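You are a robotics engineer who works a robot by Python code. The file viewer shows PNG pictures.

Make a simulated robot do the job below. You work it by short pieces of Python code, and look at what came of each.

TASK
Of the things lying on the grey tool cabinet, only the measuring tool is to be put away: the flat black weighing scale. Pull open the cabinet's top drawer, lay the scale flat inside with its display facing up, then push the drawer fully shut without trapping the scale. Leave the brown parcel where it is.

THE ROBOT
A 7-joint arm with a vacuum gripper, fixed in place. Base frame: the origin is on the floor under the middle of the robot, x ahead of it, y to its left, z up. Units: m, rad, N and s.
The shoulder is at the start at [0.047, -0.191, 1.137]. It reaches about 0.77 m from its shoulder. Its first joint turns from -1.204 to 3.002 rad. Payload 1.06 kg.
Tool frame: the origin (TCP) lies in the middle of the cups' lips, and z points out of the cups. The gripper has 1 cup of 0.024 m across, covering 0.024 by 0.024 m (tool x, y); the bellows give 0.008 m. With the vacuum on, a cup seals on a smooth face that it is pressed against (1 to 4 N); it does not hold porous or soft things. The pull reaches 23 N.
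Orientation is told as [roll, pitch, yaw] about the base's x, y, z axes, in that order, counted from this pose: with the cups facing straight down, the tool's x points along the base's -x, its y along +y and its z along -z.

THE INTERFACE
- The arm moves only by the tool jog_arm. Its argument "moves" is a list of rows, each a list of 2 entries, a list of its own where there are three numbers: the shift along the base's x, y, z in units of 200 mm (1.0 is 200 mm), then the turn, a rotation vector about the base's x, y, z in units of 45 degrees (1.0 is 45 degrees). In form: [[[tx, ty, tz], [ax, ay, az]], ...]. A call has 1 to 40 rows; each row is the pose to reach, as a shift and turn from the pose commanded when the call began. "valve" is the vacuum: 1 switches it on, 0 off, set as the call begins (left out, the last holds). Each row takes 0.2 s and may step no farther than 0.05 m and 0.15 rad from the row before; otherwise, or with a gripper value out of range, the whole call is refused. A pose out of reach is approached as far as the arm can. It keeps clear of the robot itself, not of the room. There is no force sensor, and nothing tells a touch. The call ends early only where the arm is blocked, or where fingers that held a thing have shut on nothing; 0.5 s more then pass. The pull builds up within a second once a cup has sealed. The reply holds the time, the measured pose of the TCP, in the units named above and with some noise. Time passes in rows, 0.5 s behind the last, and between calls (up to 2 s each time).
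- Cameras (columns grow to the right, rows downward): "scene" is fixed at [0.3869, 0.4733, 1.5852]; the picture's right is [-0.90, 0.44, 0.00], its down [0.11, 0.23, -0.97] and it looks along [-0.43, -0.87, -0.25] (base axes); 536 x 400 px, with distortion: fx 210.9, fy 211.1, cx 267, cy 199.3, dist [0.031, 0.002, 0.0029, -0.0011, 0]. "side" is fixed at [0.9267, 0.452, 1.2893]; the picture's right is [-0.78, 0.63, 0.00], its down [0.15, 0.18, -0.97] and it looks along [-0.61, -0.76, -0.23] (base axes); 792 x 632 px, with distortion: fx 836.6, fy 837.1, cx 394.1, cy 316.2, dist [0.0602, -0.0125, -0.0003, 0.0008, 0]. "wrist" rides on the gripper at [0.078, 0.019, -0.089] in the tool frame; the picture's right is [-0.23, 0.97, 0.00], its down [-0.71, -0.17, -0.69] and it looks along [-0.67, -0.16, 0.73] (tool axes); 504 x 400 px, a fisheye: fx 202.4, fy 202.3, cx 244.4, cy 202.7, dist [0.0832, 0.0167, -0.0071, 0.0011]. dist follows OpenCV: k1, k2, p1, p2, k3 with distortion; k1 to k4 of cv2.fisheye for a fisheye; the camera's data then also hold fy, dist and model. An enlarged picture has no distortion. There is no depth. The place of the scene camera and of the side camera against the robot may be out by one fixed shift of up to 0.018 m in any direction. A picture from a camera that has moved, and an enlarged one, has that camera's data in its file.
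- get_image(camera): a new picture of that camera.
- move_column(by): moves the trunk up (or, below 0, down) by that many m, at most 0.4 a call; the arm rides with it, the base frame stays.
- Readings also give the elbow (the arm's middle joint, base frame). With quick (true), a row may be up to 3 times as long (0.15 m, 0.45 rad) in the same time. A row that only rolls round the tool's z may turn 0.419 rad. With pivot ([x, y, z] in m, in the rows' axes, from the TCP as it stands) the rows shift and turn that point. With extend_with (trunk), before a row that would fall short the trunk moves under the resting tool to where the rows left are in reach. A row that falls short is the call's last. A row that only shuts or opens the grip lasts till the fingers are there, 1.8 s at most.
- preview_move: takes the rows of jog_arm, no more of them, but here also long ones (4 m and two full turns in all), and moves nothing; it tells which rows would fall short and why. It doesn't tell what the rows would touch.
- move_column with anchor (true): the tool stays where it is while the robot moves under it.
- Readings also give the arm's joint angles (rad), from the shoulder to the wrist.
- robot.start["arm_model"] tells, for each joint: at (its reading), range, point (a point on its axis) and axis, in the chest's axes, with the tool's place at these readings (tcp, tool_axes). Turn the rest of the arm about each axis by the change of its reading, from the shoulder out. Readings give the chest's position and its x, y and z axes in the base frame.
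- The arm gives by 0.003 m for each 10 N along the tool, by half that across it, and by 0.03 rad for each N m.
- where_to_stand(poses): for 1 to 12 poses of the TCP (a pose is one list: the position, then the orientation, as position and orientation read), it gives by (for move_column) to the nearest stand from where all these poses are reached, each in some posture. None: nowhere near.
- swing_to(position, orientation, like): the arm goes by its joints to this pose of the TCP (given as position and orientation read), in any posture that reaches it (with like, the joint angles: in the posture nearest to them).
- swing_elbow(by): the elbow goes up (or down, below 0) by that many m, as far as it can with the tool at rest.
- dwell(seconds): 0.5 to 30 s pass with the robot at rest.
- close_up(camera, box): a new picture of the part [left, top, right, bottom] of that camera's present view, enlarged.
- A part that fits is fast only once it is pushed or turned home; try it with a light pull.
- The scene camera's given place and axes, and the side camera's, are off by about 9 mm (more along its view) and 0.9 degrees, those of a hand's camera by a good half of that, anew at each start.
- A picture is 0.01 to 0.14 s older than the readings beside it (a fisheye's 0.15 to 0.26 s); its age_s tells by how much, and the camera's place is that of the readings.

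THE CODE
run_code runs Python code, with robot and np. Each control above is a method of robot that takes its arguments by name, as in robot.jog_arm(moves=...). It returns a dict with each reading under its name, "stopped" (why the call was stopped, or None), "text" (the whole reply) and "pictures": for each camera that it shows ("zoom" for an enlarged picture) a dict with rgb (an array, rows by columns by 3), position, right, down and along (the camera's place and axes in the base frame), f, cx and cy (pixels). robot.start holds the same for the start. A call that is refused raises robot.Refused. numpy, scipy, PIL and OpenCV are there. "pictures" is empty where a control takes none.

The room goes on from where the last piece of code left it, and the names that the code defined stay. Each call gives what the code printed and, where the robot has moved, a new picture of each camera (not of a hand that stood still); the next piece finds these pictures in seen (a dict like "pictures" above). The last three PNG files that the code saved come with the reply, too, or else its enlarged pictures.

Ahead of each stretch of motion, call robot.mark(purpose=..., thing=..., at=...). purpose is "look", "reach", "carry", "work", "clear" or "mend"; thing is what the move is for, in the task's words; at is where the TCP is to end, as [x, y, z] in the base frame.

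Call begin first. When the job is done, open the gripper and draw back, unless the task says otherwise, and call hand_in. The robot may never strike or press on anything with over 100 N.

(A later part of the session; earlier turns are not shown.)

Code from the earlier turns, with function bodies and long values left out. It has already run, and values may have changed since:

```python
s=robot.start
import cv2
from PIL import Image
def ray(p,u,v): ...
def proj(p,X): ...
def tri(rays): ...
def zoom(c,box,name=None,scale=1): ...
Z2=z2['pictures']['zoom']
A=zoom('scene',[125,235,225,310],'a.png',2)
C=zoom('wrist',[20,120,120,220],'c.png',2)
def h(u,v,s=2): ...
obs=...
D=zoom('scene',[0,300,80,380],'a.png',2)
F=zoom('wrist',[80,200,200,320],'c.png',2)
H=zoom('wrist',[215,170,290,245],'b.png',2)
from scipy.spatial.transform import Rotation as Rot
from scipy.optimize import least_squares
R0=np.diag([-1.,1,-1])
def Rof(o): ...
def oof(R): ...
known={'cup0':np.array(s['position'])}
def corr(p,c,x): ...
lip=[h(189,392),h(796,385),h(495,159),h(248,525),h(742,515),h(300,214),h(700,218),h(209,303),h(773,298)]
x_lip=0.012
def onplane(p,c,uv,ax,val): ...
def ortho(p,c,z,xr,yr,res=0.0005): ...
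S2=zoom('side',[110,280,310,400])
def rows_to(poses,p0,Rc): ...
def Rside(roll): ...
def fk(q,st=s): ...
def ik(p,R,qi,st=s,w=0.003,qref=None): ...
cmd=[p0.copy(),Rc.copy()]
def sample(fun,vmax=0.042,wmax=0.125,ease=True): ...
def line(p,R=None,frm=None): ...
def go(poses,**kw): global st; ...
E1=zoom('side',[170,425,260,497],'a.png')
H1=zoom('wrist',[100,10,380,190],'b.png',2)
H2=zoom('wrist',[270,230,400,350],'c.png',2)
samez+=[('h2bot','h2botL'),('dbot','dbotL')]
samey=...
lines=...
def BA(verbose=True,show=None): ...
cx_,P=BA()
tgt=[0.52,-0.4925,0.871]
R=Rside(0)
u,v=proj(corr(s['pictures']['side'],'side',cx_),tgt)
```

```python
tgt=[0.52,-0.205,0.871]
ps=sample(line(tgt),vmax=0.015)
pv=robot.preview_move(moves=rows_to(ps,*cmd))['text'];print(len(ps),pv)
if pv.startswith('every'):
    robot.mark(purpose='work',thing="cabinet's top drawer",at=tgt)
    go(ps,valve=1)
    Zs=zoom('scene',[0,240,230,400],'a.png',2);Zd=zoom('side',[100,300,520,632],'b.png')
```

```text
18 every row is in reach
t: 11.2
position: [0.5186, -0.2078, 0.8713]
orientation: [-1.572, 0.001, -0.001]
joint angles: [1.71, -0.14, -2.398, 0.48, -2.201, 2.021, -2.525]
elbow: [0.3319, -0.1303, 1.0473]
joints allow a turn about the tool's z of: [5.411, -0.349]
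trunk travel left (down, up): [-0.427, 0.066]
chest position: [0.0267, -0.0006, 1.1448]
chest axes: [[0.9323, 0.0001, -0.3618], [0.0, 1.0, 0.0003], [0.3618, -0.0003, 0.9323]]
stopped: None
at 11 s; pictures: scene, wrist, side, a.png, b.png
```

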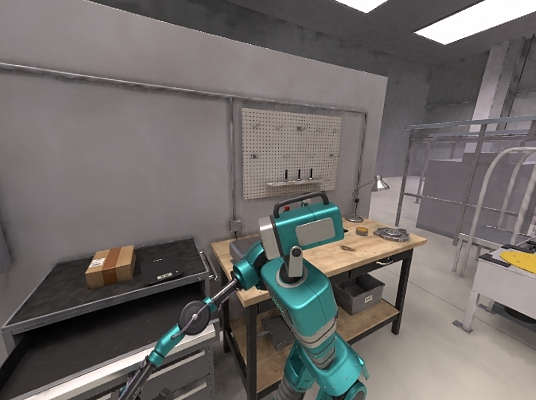

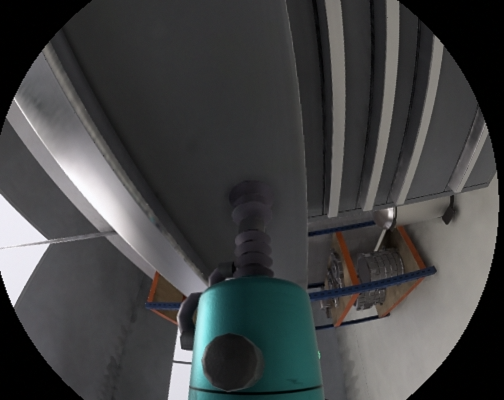

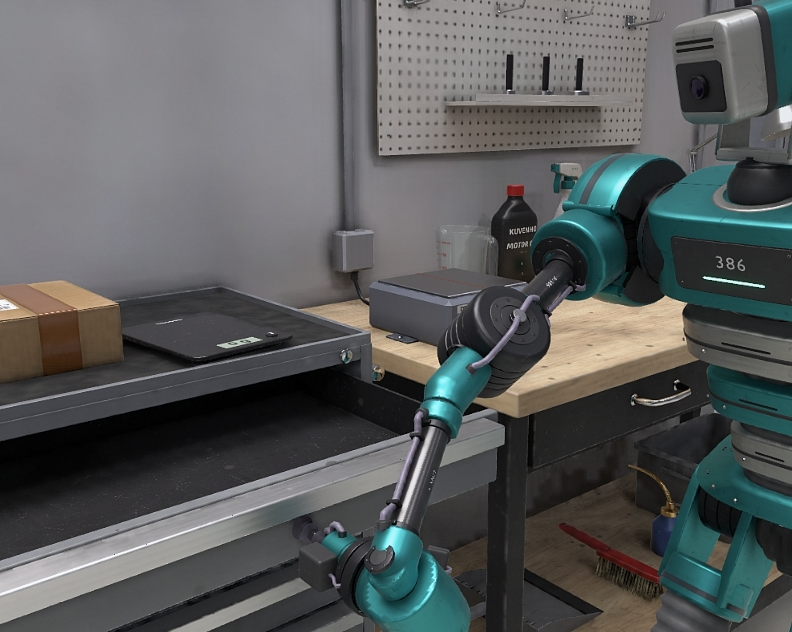

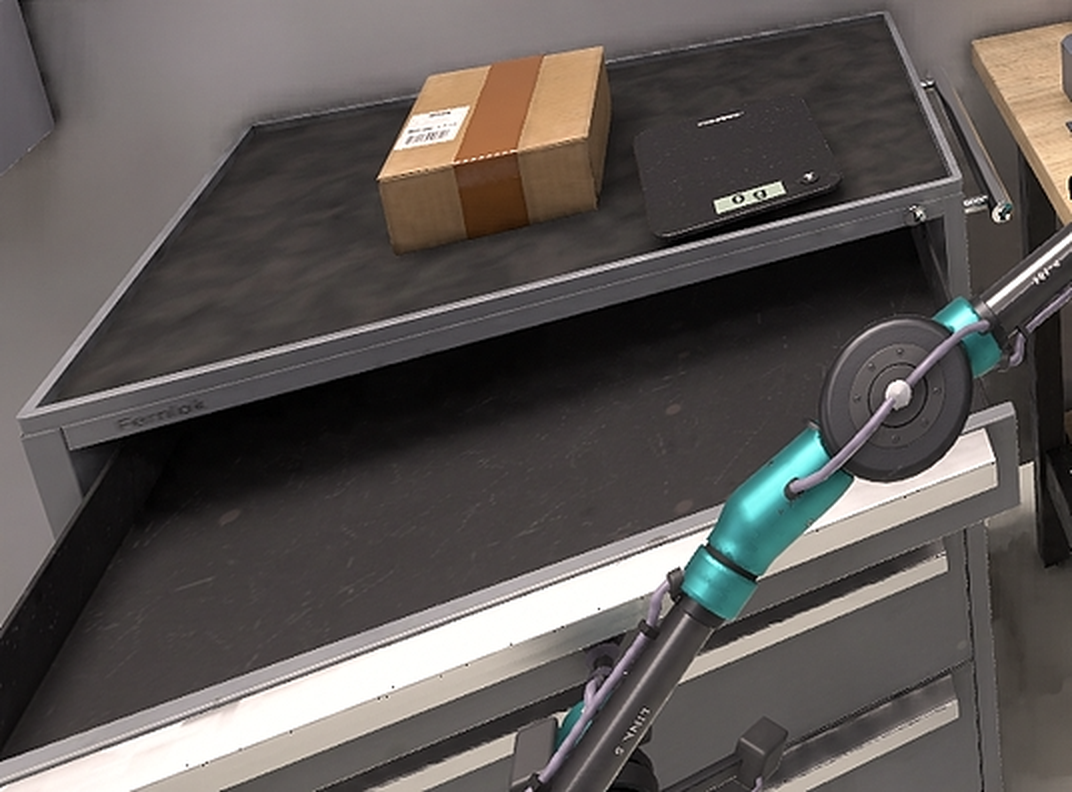

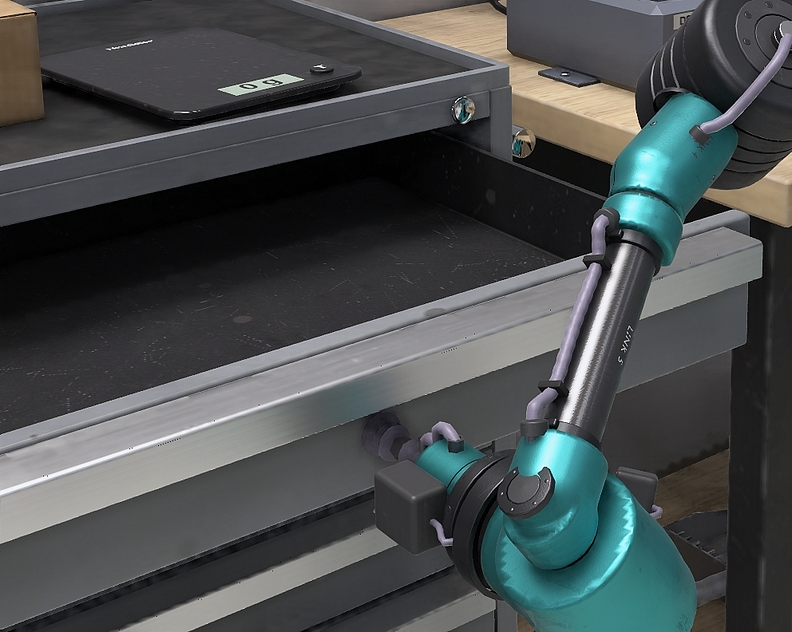

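```python
def T(*o): return tri([ray(corr(p,c,cx_),*uv) for c,p,uv in o])
print('spot',T(('scene',Zs,h(674,409)),('side',Zd,(243,319))))
print('front top corner',T(('scene',Zs,h(1013,415)),('side',Zd,(748,216))),T(('scene',Zs,h(1008,402)),('side',Zd,(734,209))))
Fs=zoom('scene',[100,295,190,360]);Fd=zoom('side',[130,400,330,520])
best=[]
for z in np.arange(0.835,0.875,0.001):
    a=ortho(Fs,'scene',z,(0.37,0.5),(-0.58,-0.46)).astype(np.float32).mean(2);b=ortho(Fd,'side',z,(0.37,0.5),(-0.58,-0.46)).astype(np.float32).mean(2)
    f=lambda a:cv2.GaussianBlur(a,(0,0),2)-cv2.GaussianBlur(a,(0,0),12)
    best.append((np.corrcoef(f(a).ravel(),f(b).ravel())[0,1],z))
print(sorted(best)[-3:])
ims=[ortho(p,c,0.9778,(0.3,0.55),(-0.76,-0.46)) for p,c in ((A,'scene'),(S2,'side'),(C,'wrist'))]
im=np.hstack(ims).astype(float);Image.fromarray(np.clip((im-20)*3,0,255).astype(np.uint8)).save('a.png')
S3=zoom('side',[115,305,225,385]);Image.fromarray(np.clip(S3['rgb']*2.5,0,255).astype(np.uint8)).save('b.png')
```

```text
spot (array([ 0.4836, -0.4308,  0.8523]), [np.float64(3.541855052502046e-05), np.float64(3.541855052501612e-05)])
front top corner (array([ 0.2385, -0.2087,  0.9301]), [np.float64(5.1052437728489176e-05), np.float64(5.105243772830866e-05)]) (array([ 0.2389, -0.2212,  0.9317]), [np.float64(0.00035734293091775225), np.float64(0.0003573429309178511)])
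[(np.float64(0.5804174352526493), np.float64(0.853)), (np.float64(0.7653979536337258), np.float64(0.851)), (np.float64(0.8407181076440094), np.float64(0.852))]
at 11 s; pictures: a.png, b.png
```

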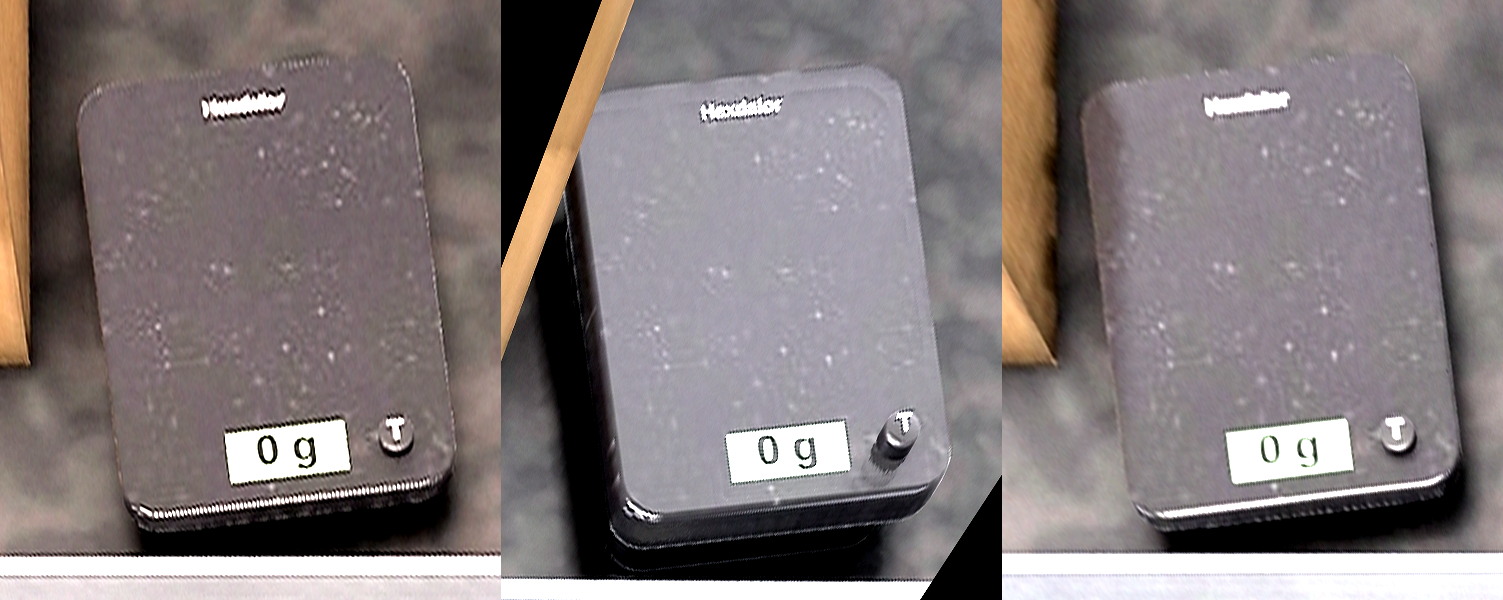

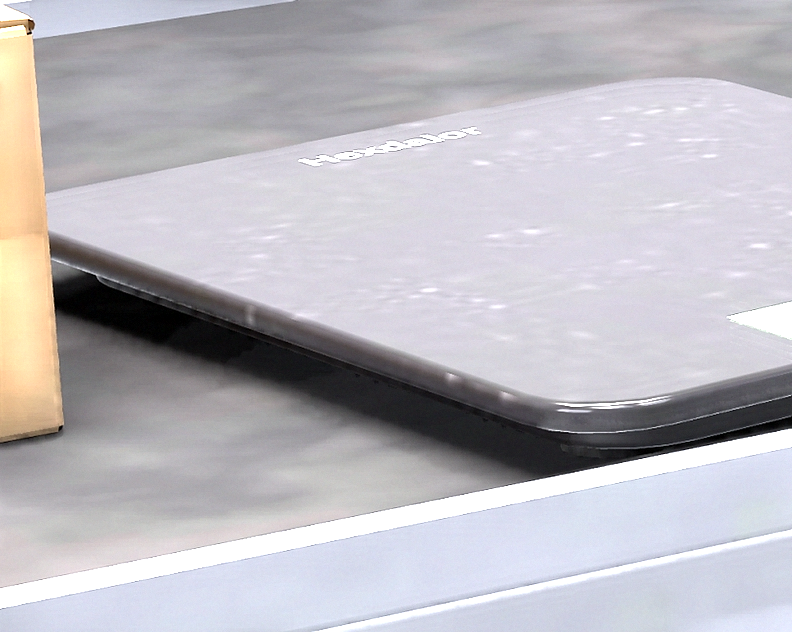

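```python
from scipy.interpolate import PchipInterpolator
def Rpy(pitch,yaw):
    # pitch 0: cup toward -y, 90: straight down; yaw: spin about the tool axis (deg)
    return Rot.from_rotvec([np.radians(pitch-90),0,0]).as_matrix()@Rot.from_rotvec([0,0,np.radians(yaw)]).as_matrix()@R0
def curve(W):
    W=np.array(W,float);d=np.diff(W,axis=0)
    u=np.r_[0,np.cumsum(np.hypot(np.linalg.norm(d[:,:3],axis=1),0.002*np.linalg.norm(d[:,3:],axis=1)))];f=PchipInterpolator(u/u[-1],W)
    return lambda t:(f(t)[:3],Rpy(*f(t)[3:]))
def sim(ps,q=None):
    q=np.array(st['joint angles']) if q is None else q
    for p,R_ in ps:
        q,e=ik(p,R_,q,st);print(p.round(3),q.round(2),round(e,4),fk(q,st)[2][3].round(3))
    return q
W=[[0.52,-0.205,0.871,0,0],[0.518,-0.165,0.873,12,0],[0.505,-0.138,0.915,30,0],[0.485,-0.16,0.985,48,1],[0.455,-0.30,1.035,73,4],[0.423,-0.55,1.04,90,7],[0.417,-0.618,1.005,90,7]]
ps=sample(curve(W));qa=sim(ps)
ext=[(np.array([0.417,-0.618,0.973]),Rpy(90,7)),(np.array([0.417,-0.618,1.02]),Rpy(90,7)),(np.array([0.43,-0.356,1.02]),Rpy(90,0)),(np.array([0.43,-0.356,0.868]),Rpy(90,0))]
print(len(ps),robot.preview_move(moves=rows_to(ps+ext,*cmd))['text'])
```

```text
[ 0.52  -0.195  0.871] [ 1.71 -0.17 -2.39  0.45 -2.17  2.01 -2.54] 0.0 [ 0.327 -0.123  1.051]
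[ 0.519 -0.179  0.872] [ 1.74 -0.17 -2.34  0.48 -2.13  2.   -2.52] 0.0 [ 0.329 -0.12   1.06 ]
[ 0.517 -0.161  0.874] [ 1.8  -0.15 -2.27  0.57 -2.07  1.99 -2.47] 0.0 [ 0.335 -0.126  1.077]
[ 0.513 -0.147  0.888] [ 1.88 -0.09 -2.19  0.71 -1.99  1.99 -2.41] 0.0 [ 0.342 -0.142  1.102]
[ 0.507 -0.139  0.909] [ 1.96 -0.01 -2.12  0.87 -1.92  1.98 -2.36] 0.0 [ 0.347 -0.165  1.129]
[ 0.5   -0.14   0.933] [ 2.04  0.09 -2.04  1.02 -1.86  1.97 -2.32] 0.0 [ 0.348 -0.195  1.154]
[ 0.492 -0.149  0.963] [ 2.12  0.21 -1.98  1.17 -1.8   1.96 -2.31] 0.0 [ 0.343 -0.231  1.179]
[ 0.484 -0.162  0.988] [ 2.17  0.34 -1.92  1.29 -1.74  1.94 -2.32] 0.0 [ 0.333 -0.267  1.196]
[ 0.476 -0.186  1.005] [ 2.21  0.49 -1.87  1.4  -1.7   1.9  -2.36] 0.0 [ 0.317 -0.309  1.205]
[ 0.468 -0.222  1.02 ] [ 2.25  0.66 -1.83  1.48 -1.67  1.86 -2.44] 0.0 [ 0.291 -0.354  1.208]
[ 0.461 -0.261  1.03 ] [ 2.28  0.81 -1.81  1.52 -1.64  1.82 -2.56] 0.0 [ 0.263 -0.391  1.206]
[ 0.455 -0.301  1.035] [ 2.29  0.95 -1.8   1.52 -1.63  1.79 -2.69] 0.0 [ 0.234 -0.421  1.2  ]
[ 0.448 -0.342  1.037] [ 2.3   1.06 -1.79  1.5  -1.61  1.77 -2.83] 0.0 [ 0.207 -0.442  1.192]
[ 0.443 -0.383  1.038] [ 2.31  1.16 -1.78  1.44 -1.6   1.75 -2.99] 0.0 [ 0.184 -0.457  1.184]
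[ 0.437 -0.423  1.039] [ 2.41  1.23 -1.91  1.43 -1.57  1.7  -3.  ] 0.0221 [ 0.162 -0.467  1.186]
[ 0.432 -0.464  1.039] [ 2.52  1.28 -2.03  1.41 -1.57  1.66 -3.  ] 0.046 [ 0.144 -0.474  1.187]
[ 0.428 -0.505  1.04 ] [ 2.69  1.32 -2.23  1.39 -1.57  1.61 -3.  ] 0.069 [ 0.129 -0.478  1.191]
[ 0.423 -0.546  1.04 ] [ 2.89  1.32 -2.5   1.36 -1.57  1.53 -3.  ] 0.0901 [ 0.118 -0.48   1.2  ]
[ 0.42  -0.584  1.028] [ 2.92  1.33 -2.57  1.32 -1.63  1.47 -3.  ] 0.1069 [ 0.114 -0.481  1.196]
[ 0.418 -0.607  1.013] [ 2.88  1.35 -2.57  1.29 -1.67  1.42 -3.  ] 0.1157 [ 0.114 -0.482  1.19 ]
[ 0.417 -0.618  1.005] [ 2.85  1.35 -2.57  1.27 -1.69  1.39 -3.  ] 0.1201 [ 0.114 -0.483  1.187]
21 would fall short: row 15, 16, 17, 18, 19, 20, 21, 22, 23, 24 (row 15: joint 7 at its end (1 is at the shoulder); short by 0.035 m and 0.052 rad; another posture of the arm reaches the last pose; with extend_with the robot looks for a place from which the rows are in reach)
at 11 s; pictures: scene, wrist, side
```

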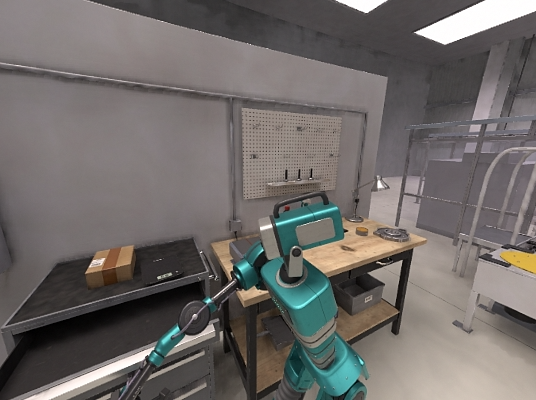

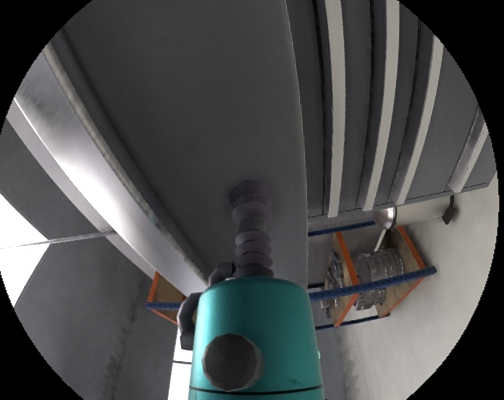

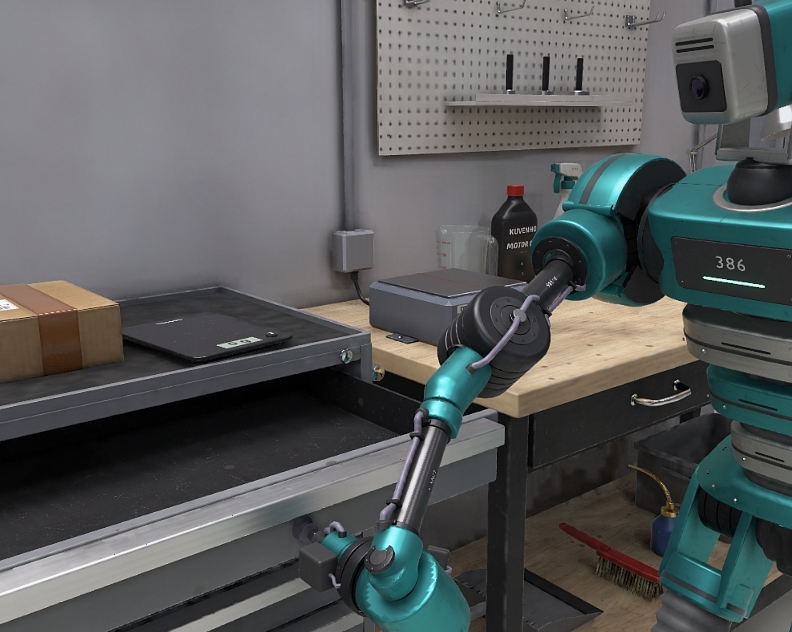

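```python
W=[[0.52,-0.205,0.871,0,0],[0.518,-0.165,0.873,12,0],[0.505,-0.138,0.915,30,-5],[0.485,-0.16,0.985,48,-14],[0.455,-0.30,1.035,73,-32],[0.423,-0.55,1.04,90,-58],[0.417,-0.618,1.005,90,-63]]
ps=sample(curve(W));qa=sim(ps)
ext=[(np.array([0.417,-0.618,0.973]),Rpy(90,-63)),(np.array([0.417,-0.618,1.02]),Rpy(90,-63)),(np.array([0.43,-0.356,1.02]),Rpy(90,-70)),(np.array([0.43,-0.356,0.868]),Rpy(90,-70))]
sim(ext,qa)
print(len(ps),robot.preview_move(moves=rows_to(ps+ext,*cmd))['text'])
```

```text
[ 0.52  -0.196  0.871] [ 1.71 -0.17 -2.39  0.45 -2.17  2.01 -2.54] 0.0 [ 0.327 -0.123  1.051]
[ 0.519 -0.179  0.872] [ 1.74 -0.17 -2.34  0.48 -2.13  2.   -2.52] 0.0 [ 0.329 -0.12   1.06 ]
[ 0.517 -0.161  0.874] [ 1.8  -0.15 -2.27  0.56 -2.07  1.99 -2.47] 0.0 [ 0.335 -0.126  1.077]
[ 0.513 -0.148  0.887] [ 1.87 -0.09 -2.2   0.71 -2.    1.99 -2.39] 0.0 [ 0.342 -0.141  1.101]
[ 0.508 -0.139  0.906] [ 1.95 -0.02 -2.12  0.85 -1.94  1.99 -2.29] 0.0 [ 0.347 -0.162  1.125]
[ 0.502 -0.139  0.927] [ 2.02  0.07 -2.05  0.99 -1.88  1.98 -2.21] 0.0 [ 0.348 -0.188  1.148]
[ 0.495 -0.145  0.954] [ 2.09  0.18 -1.99  1.13 -1.83  1.97 -2.14] 0.0 [ 0.345 -0.22   1.17 ]
[ 0.487 -0.156  0.979] [ 2.15  0.29 -1.93  1.24 -1.78  1.96 -2.08] 0.0 [ 0.338 -0.252  1.188]
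[ 0.481 -0.17   0.995] [ 2.18  0.4  -1.88  1.34 -1.74  1.93 -2.02] 0.0 [ 0.327 -0.284  1.198]
[ 0.474 -0.195  1.009] [ 2.21  0.53 -1.84  1.42 -1.7   1.9  -1.99] 0.0 [ 0.311 -0.321  1.203]
[ 0.467 -0.227  1.021] [ 2.24  0.68 -1.81  1.48 -1.68  1.86 -2.  ] 0.0 [ 0.289 -0.36   1.205]
[ 0.461 -0.265  1.031] [ 2.26  0.83 -1.78  1.52 -1.65  1.83 -2.02] 0.0 [ 0.261 -0.395  1.202]
[ 0.454 -0.305  1.035] [ 2.27  0.96 -1.77  1.52 -1.64  1.8  -2.06] 0.0 [ 0.232 -0.423  1.196]
[ 0.448 -0.345  1.037] [ 2.28  1.07 -1.76  1.49 -1.62  1.78 -2.11] 0.0 [ 0.206 -0.444  1.188]
[ 0.442 -0.385  1.038] [ 2.28  1.17 -1.75  1.43 -1.61  1.76 -2.18] 0.0 [ 0.184 -0.458  1.181]
[ 0.437 -0.425  1.039] [ 2.29  1.23 -1.74  1.34 -1.59  1.75 -2.25] 0.0 [ 0.167 -0.467  1.176]
[ 0.432 -0.466  1.039] [ 2.29  1.27 -1.74  1.21 -1.58  1.75 -2.33] 0.0 [ 0.157 -0.471  1.172]
[ 0.428 -0.506  1.04 ] [ 2.29  1.28 -1.74  1.06 -1.58  1.76 -2.42] 0.0 [ 0.154 -0.473  1.171]
[ 0.423 -0.547  1.04 ] [ 2.29  1.26 -1.75  0.88 -1.59  1.75 -2.52] 0.0 [ 0.159 -0.471  1.173]
[ 0.42  -0.585  1.028] [ 2.25  1.23 -1.76  0.69 -1.59  1.72 -2.63] 0.0 [ 0.169 -0.467  1.171]
[ 0.418 -0.607  1.013] [ 2.19  1.19 -1.76  0.54 -1.56  1.67 -2.71] 0.0 [ 0.18  -0.462  1.167]
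[ 0.417 -0.618  1.005] [ 2.16  1.16 -1.76  0.45 -1.55  1.66 -2.76] 0.0 [ 0.189 -0.457  1.164]
[ 0.417 -0.618  0.973] [ 2.07  1.18 -1.75  0.47 -1.5   1.58 -2.75] 0.0 [ 0.186 -0.46   1.15 ]
[ 0.417 -0.618  1.02 ] [ 2.2   1.15 -1.77  0.42 -1.57  1.69 -2.78] 0.0 [ 0.191 -0.455  1.171]
[ 0.43  -0.356  1.02 ] [ 2.23  1.21 -1.74  1.5  -1.48  1.68 -1.63] 0.0001 [ 0.174 -0.464  1.171]
[ 0.43  -0.356  0.868] [ 1.94  1.19 -1.86  1.48 -1.55  1.28 -1.63] 0.0 [ 0.183 -0.462  1.129]
22 every row is in reach
at 11 s; pictures: scene, wrist, side
```

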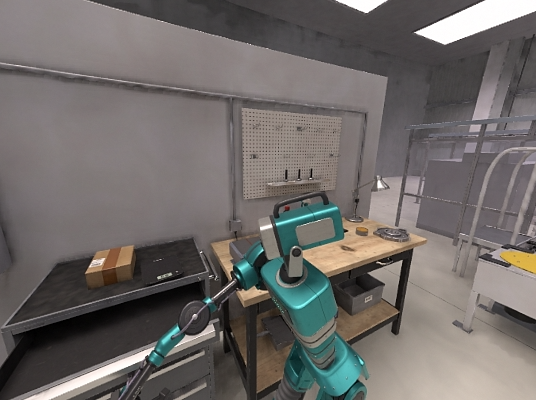

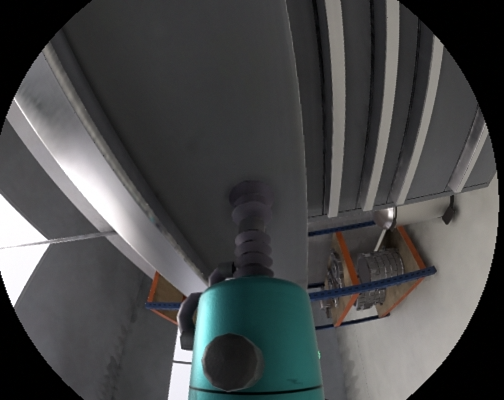

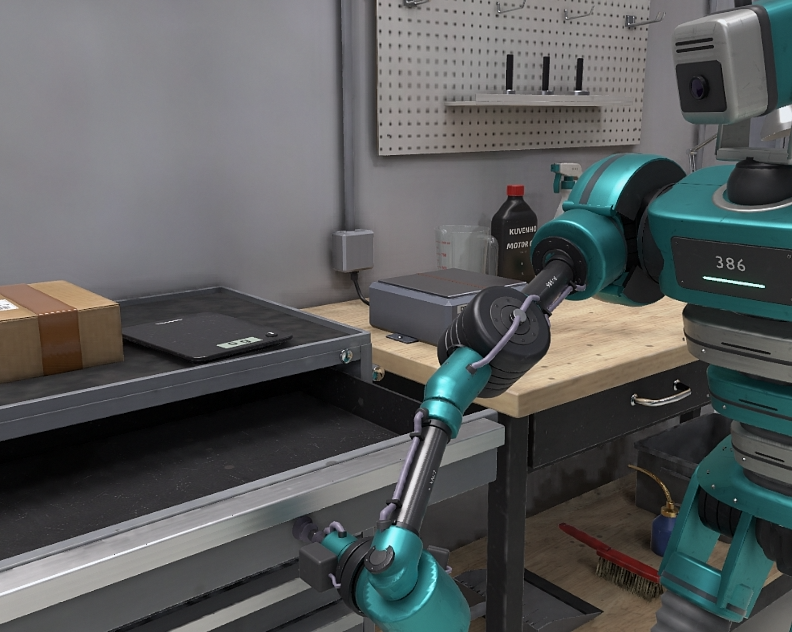

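```python
robot.mark(purpose='clear',thing="cabinet's top drawer",at=[0.52,-0.198,0.871])
go([(np.array([0.52,y,0.871]),R) for y in (-0.205,-0.204,-0.198)],valve=0)
W=[[0.52,-0.198,0.871,0,0],[0.518,-0.163,0.873,12,0],[0.505,-0.136,0.915,30,-5],[0.485,-0.16,0.985,48,-15],[0.455,-0.30,1.035,73,-36],[0.423,-0.55,1.04,90,-66],[0.417,-0.618,1.005,90,-73]]
ps=sample(curve(W))
pv=robot.preview_move(moves=rows_to(ps,*cmd))['text'];print(len(ps),pv)
if pv.startswith('every'):
    robot.mark(purpose='reach',thing="weighing scale",at=[0.417,-0.618,1.005])
    go(ps,valve=0)
    u,v=proj(corr(s['pictures']['side'],'side',cx_),cmd[0]);E2=zoom('side',[u-45,v-30,u+65,v+58],'a.png')
    H3=zoom('wrist',[110,0,400,290],'b.png',2)
    u,v=proj(corr(s['pictures']['scene'],'scene',cx_),cmd[0]);G2=zoom('scene',[u-35,v-22,u+35,v+30],'c.png',2)
    print(proj(corr(E2,'side',cx_),cmd[0]),2*proj(corr(G2,'scene',cx_),cmd[0]))
    for k in ('dispFL','dispFR','dispBL','dispBR','T'): print(k,2*proj(corr(H3,'wrist',cx_),P[k]))
```

```text
t: 12.7
position: [0.5209, -0.1985, 0.8713]
orientation: [-1.572, 0.003, -0.001]
joint angles: [1.696, -0.168, -2.396, 0.436, -2.208, 2.021, -2.546]
elbow: [0.3265, -0.119, 1.0455]
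joints allow a turn about the tool's z of: [5.411, -0.349]
trunk travel left (down, up): [-0.427, 0.066]
chest position: [0.0271, -0.0004, 1.1448]
chest axes: [[0.9321, 0.0, -0.3621], [0.0, 1.0, 0.0], [0.3621, 0.0, 0.9321]]
stopped: None
22 every row is in reach
t: 17.6
position: [0.4166, -0.6188, 1.0032]
orientation: [0.002, -0.001, -1.275]
joint angles: [2.227, 1.161, -1.936, 0.445, -1.428, 1.625, -2.599]
elbow: [0.1903, -0.4566, 1.1681]
joints allow a turn about the tool's z of: [5.585, -0.349]
trunk travel left (down, up): [-0.427, 0.066]
chest position: [0.0279, 0.0002, 1.1435]
chest axes: [[0.9309, 0.0, -0.3654], [0.0, 1.0, -0.0001], [0.3654, 0.0001, 0.9309]]
stopped: None
[323.2593 215.1874] [531.3608 336.7012]
dispFL [477.9325 171.8844]
dispFR [160.1286 209.1564]
dispBL [451.1553 354.3358]
dispBR [202.2825 381.1564]
T [ 73.8864 327.8987]
at 18 s; pictures: scene, wrist, side, a.png, b.png, c.png
```

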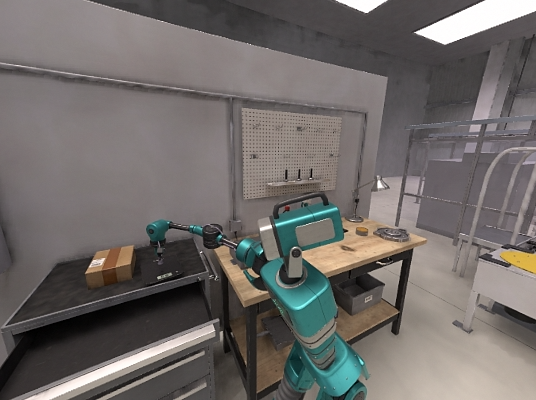

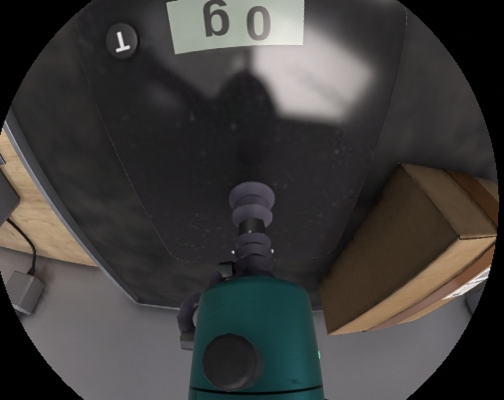

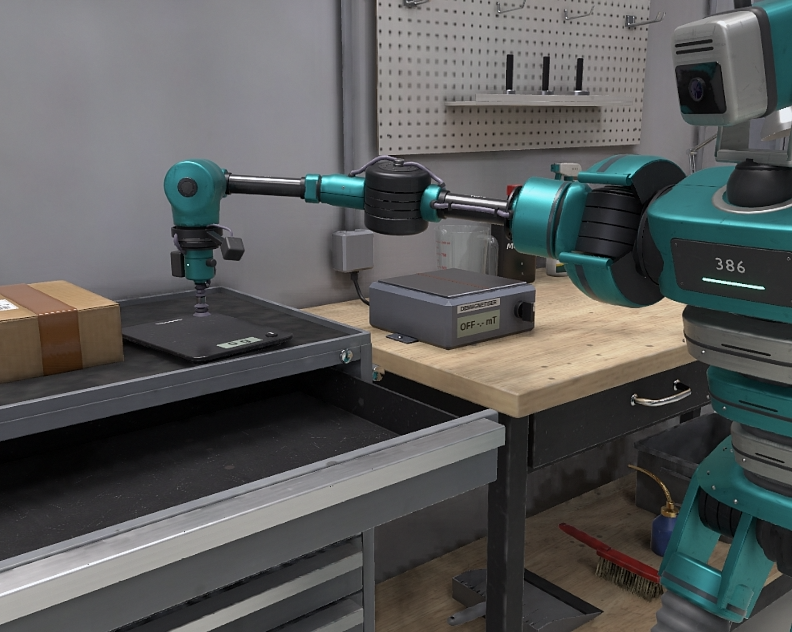

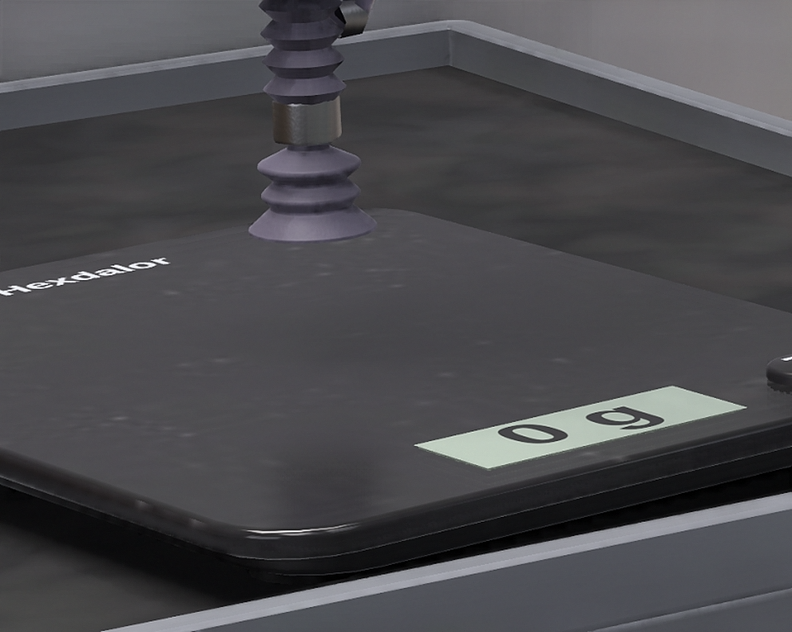

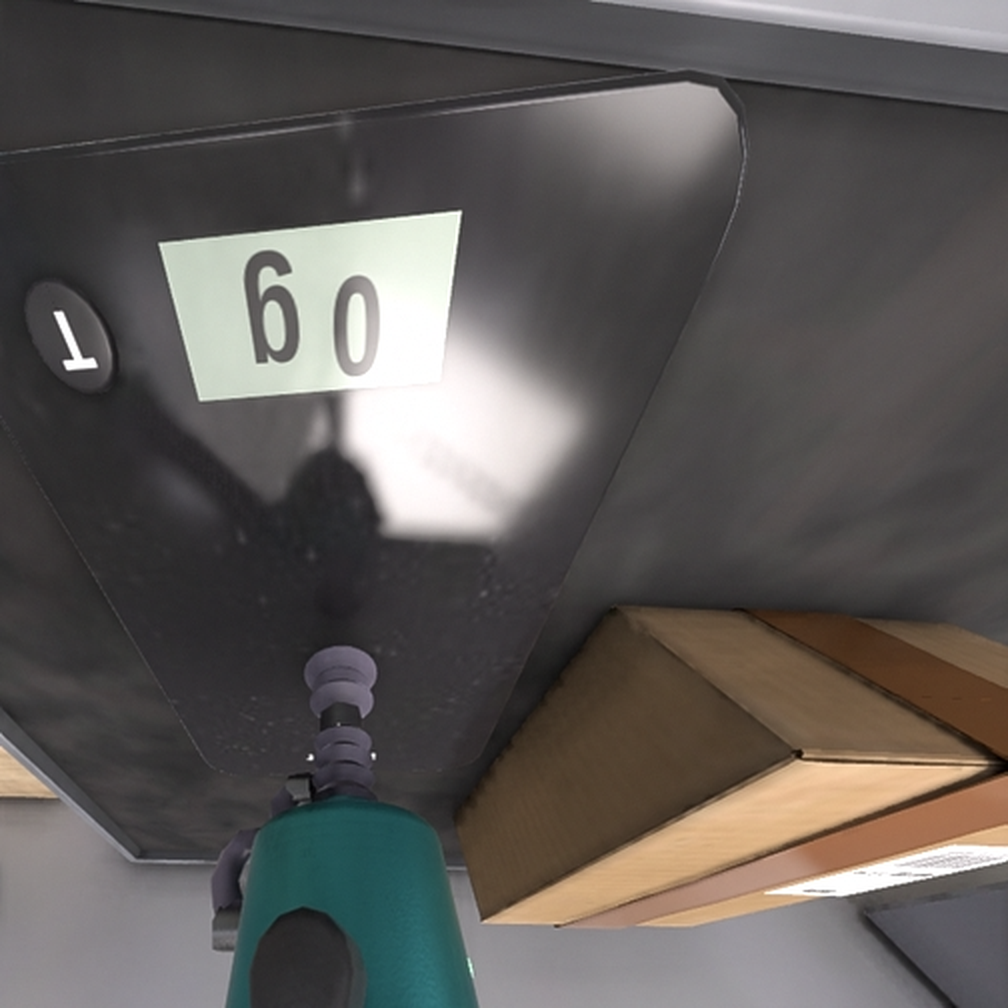

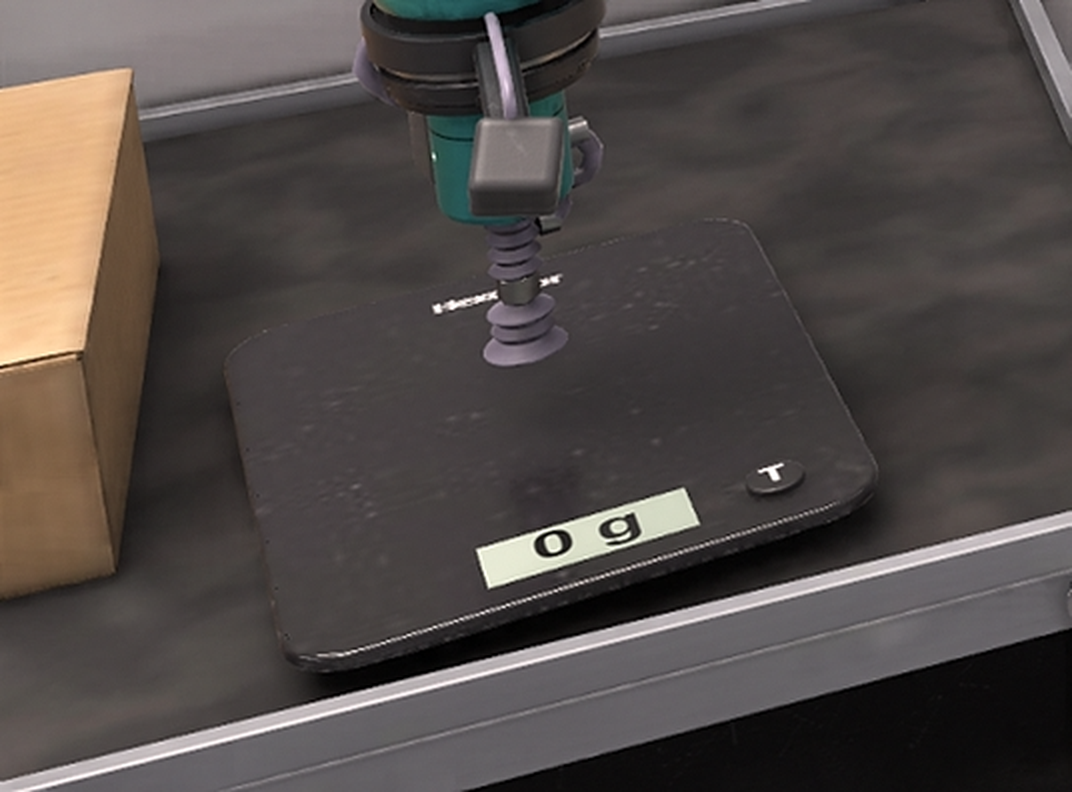

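```python
print(H3['position'],H3['position']-Rpy(90,-73)@np.array([0.078,0.0187,-0.0887]))
obs['cup2']=[('side',E2,(312,227)),('scene',G2,h(526,345))];known['cup2']=np.array([0.4168,-0.6184,1.004])
obs['dispFL']+=[('wrist',H3,h(462,210)),('side',E2,(487,469))];obs['dispFR']+=[('wrist',H3,h(158,242)),('side',E2,(748,407))]
obs['dispBL']+=[('wrist',H3,h(441,381)),('side',E2,(413,445))];obs['dispBR']+=[('wrist',H3,h(199,402)),('side',E2,(672,386))]
obs['parFRt']+=[('wrist',H3,h(798,755))];obs['parBRt']+=[('wrist',H3,h(482,922))];obs['parFRb']+=[('wrist',H3,h(615,606))]
cx_,P=BA(show=['dispFL','dispFR','dispBL','dispBR','dbot','dbotL','parFRb','parFRt','cup2','cup1','rimin'])
print('spot',T(('scene',Zs,h(674,409)),('side',Zd,(243,319))))
print('front top corner',T(('scene',Zs,h(1013,415)),('side',Zd,(748,216))))
ims=[ortho(p,c,P['dispBL'][2]-0.0003,(0.3,0.55),(-0.76,-0.46)) for p,c in ((A,'scene'),(S2,'side'),(H3,'wrist'))]
im=np.hstack(ims).astype(float);Image.fromarray(np.clip((im-20)*3,0,255).astype(np.uint8)).save('a.png')
```

```text
[ 0.4118 -0.5404  1.0931] [ 0.4167 -0.6205  1.0044]
cost 33.494440694083124 256 2.4101983913604785
[[-0.0039  0.0088  0.0012  0.0086  0.0241 -0.0041]
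 [-0.0025  0.0108 -0.0092 -0.001  -0.0011  0.0036]
 [-0.0026 -0.0006  0.0106  0.0007 -0.0053 -0.0061]]
dbot [ 0.236  -0.4901  0.8398] [0.0007 0.001  0.0005]
rimin [ 0.2193 -0.498   0.9688] [0.0006 0.0012 0.0008]
dispFL [ 0.4333 -0.5216  0.9777] [0.0004 0.0005 0.0005]
dispFR [ 0.3734 -0.5287  0.9776] [0.0004 0.0005 0.0005]
dispBR [ 0.3763 -0.553   0.9773] [0.0005 0.0006 0.0006]
dispBL [ 0.4361 -0.5454  0.9777] [0.0004 0.0006 0.0005]
parFRb [ 0.5383 -0.6114  0.9603] [0.0006 0.0009 0.0006]
parFRt [ 0.5385 -0.6124  1.0366] [0.0006 0.0007 0.0005]
cup1 [ 0.5199 -0.4206  0.8738] [0.0006 0.0006 0.0005]
dbotL [ 0.866  -0.4893  0.8402] [0.0012 0.0009 0.0006]
cup2 [ 0.4176 -0.619   1.0037] [0.0005 0.0007 0.0005]
spot (array([ 0.482 , -0.4334,  0.8513]), [np.float64(1.2485932961395872e-05), np.float64(1.2485932961311064e-05)])
front top corner (array([ 0.2369, -0.2099,  0.9298]), [np.float64(4.9169399413725994e-05), np.float64(4.916939941371541e-05)])
at 18 s; pictures: a.png
```

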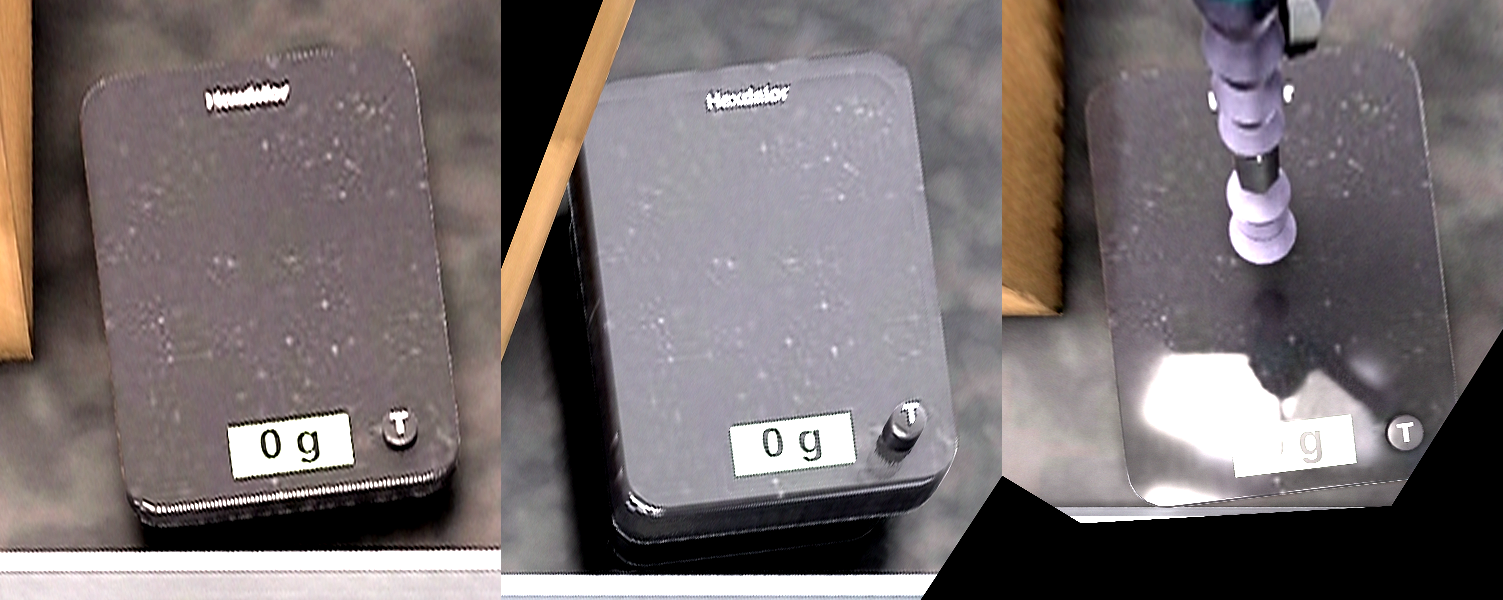

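```python
Rp=Rpy(90,-73)
robot.mark(purpose='reach',thing="weighing scale",at=[0.4145,-0.621,0.974])
go([(np.array(p),Rp) for p in ([0.4155,-0.620,0.996],[0.4145,-0.621,0.986],[0.4145,-0.621,0.980],[0.4145,-0.621,0.9765],[0.4145,-0.621,0.974])],valve=1)
zoom('wrist',[200,150,300,250],'a.png',1.5)
robot.mark(purpose='carry',thing="weighing scale",at=[0.4145,-0.615,1.015])
go([(np.array([0.4145,y,z]),Rp) for y,z in ((-0.621,0.9745),(-0.621,0.976),(-0.621,0.979),(-0.621,0.985),(-0.621,0.995),(-0.619,1.007),(-0.615,1.015))],valve=1)
E3=zoom('side',[100,240,310,400],'b.png')
```

```text
t: 19.1
position: [0.4134, -0.6226, 0.9786]
orientation: [0.004, -0.001, -1.274]
joint angles: [2.149, 1.178, -1.918, 0.459, -1.389, 1.567, -2.601]
elbow: [0.1867, -0.4569, 1.1547]
joints allow a turn about the tool's z of: [5.585, -0.349]
trunk travel left (down, up): [-0.427, 0.066]
chest position: [0.0287, 0.0005, 1.1446]
chest axes: [[0.9311, -0.0002, -0.3649], [0.0, 1.0, -0.0006], [0.3649, 0.0006, 0.9311]]
stopped: None
t: 20.9
position: [0.4151, -0.6176, 1.0157]
orientation: [0.001, 0.0, -1.274]
joint angles: [2.269, 1.176, -1.922, 0.483, -1.468, 1.655, -2.576]
elbow: [0.1853, -0.4602, 1.1695]
joints allow a turn about the tool's z of: [5.585, -0.349]
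trunk travel left (down, up): [-0.427, 0.066]
chest position: [0.0281, 0.0001, 1.144]
chest axes: [[0.9307, 0.0001, -0.3657], [0.0, 1.0, 0.0002], [0.3657, -0.0002, 0.9307]]
stopped: None
at 21 s; pictures: scene, wrist, side, a.png, b.png
```

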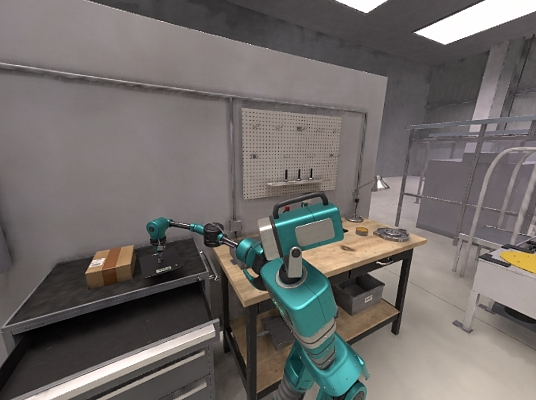

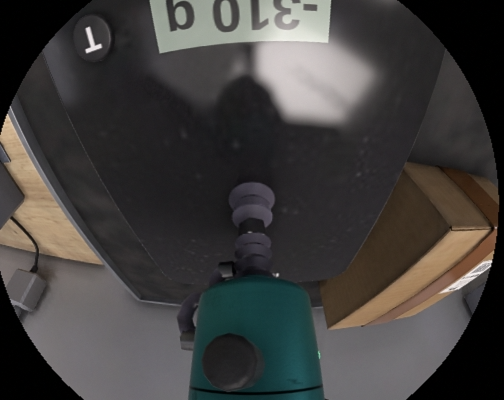

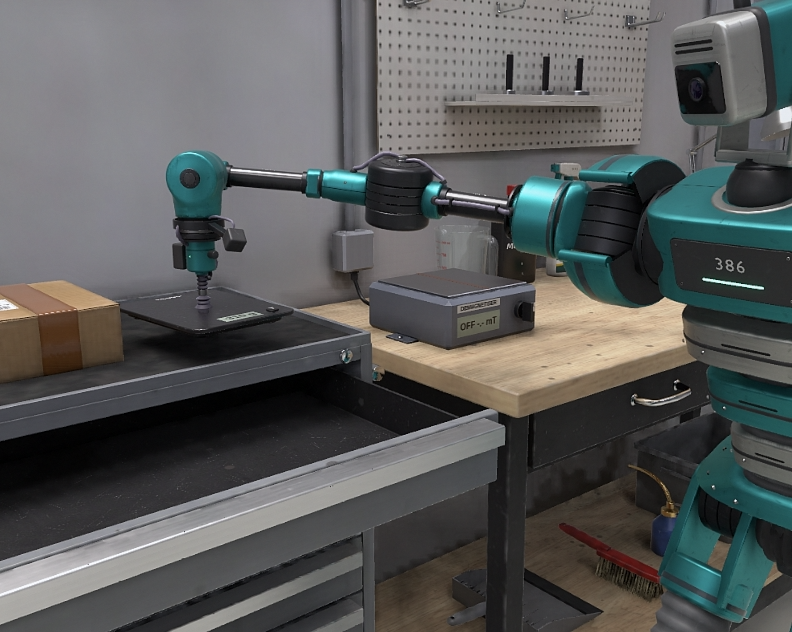

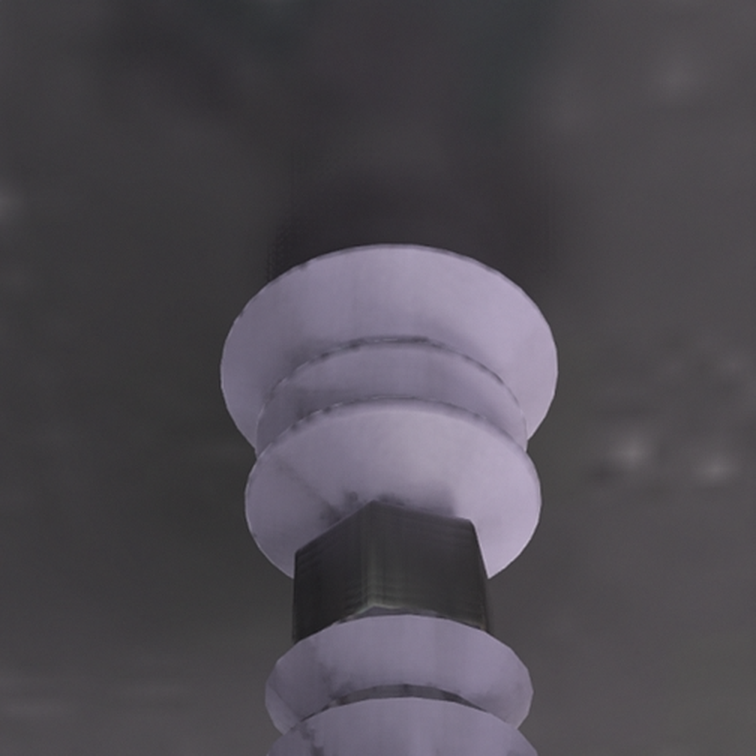

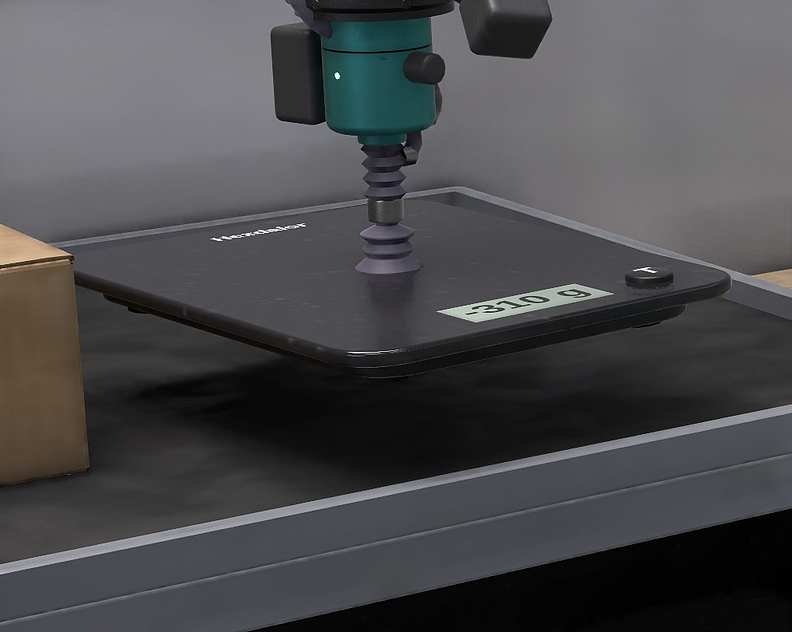

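```python
W=[[0.4145,-0.615,1.015,90,-73],[0.416,-0.56,1.022,90,-74],[0.428,-0.40,1.02,90,-79.5],[0.43,-0.364,0.995,90,-80],[0.43,-0.359,0.96,90,-80]]
ps=sample(curve(W),vmax=0.03)
pv=robot.preview_move(moves=rows_to(ps+[(np.array([0.43,-0.359,0.867]),Rpy(90,-80))],*cmd))['text'];print(len(ps),pv)
if pv.startswith('every'):
    robot.mark(purpose='carry',thing="weighing scale",at=[0.43,-0.359,0.96])
    go(ps,valve=1)
    E4=zoom('side',[130,270,520,520],'a.png');G4=zoom('scene',[80,260,230,375],'b.png',2)
    im=np.hstack([ortho(p,c,0.96,(0.3,0.55),(-0.52,-0.2)) for p,c in ((G4,'scene'),(E4,'side'))]).astype(float)
    Image.fromarray(np.clip((im-20)*2,0,255).astype(np.uint8)).save('b.png')
    zoom('wrist',[60,0,440,250],'c.png',2)
```

```text
12 every row is in reach
t: 23.7
position: [0.4301, -0.3587, 0.9609]
orientation: [0.0, 0.0, -1.391]
joint angles: [2.281, 1.22, -2.0, 1.532, -1.452, 1.466, -1.468]
elbow: [0.1726, -0.4647, 1.1682]
joints allow a turn about the tool's z of: [4.363, -1.396]
trunk travel left (down, up): [-0.427, 0.066]
chest position: [0.0277, -0.0005, 1.1454]
chest axes: [[0.932, 0.0001, -0.3626], [0.0, 1.0, 0.0002], [0.3626, -0.0002, 0.932]]
stopped: None
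at 24 s; pictures: scene, wrist, side, a.png, b.png, c.png
```

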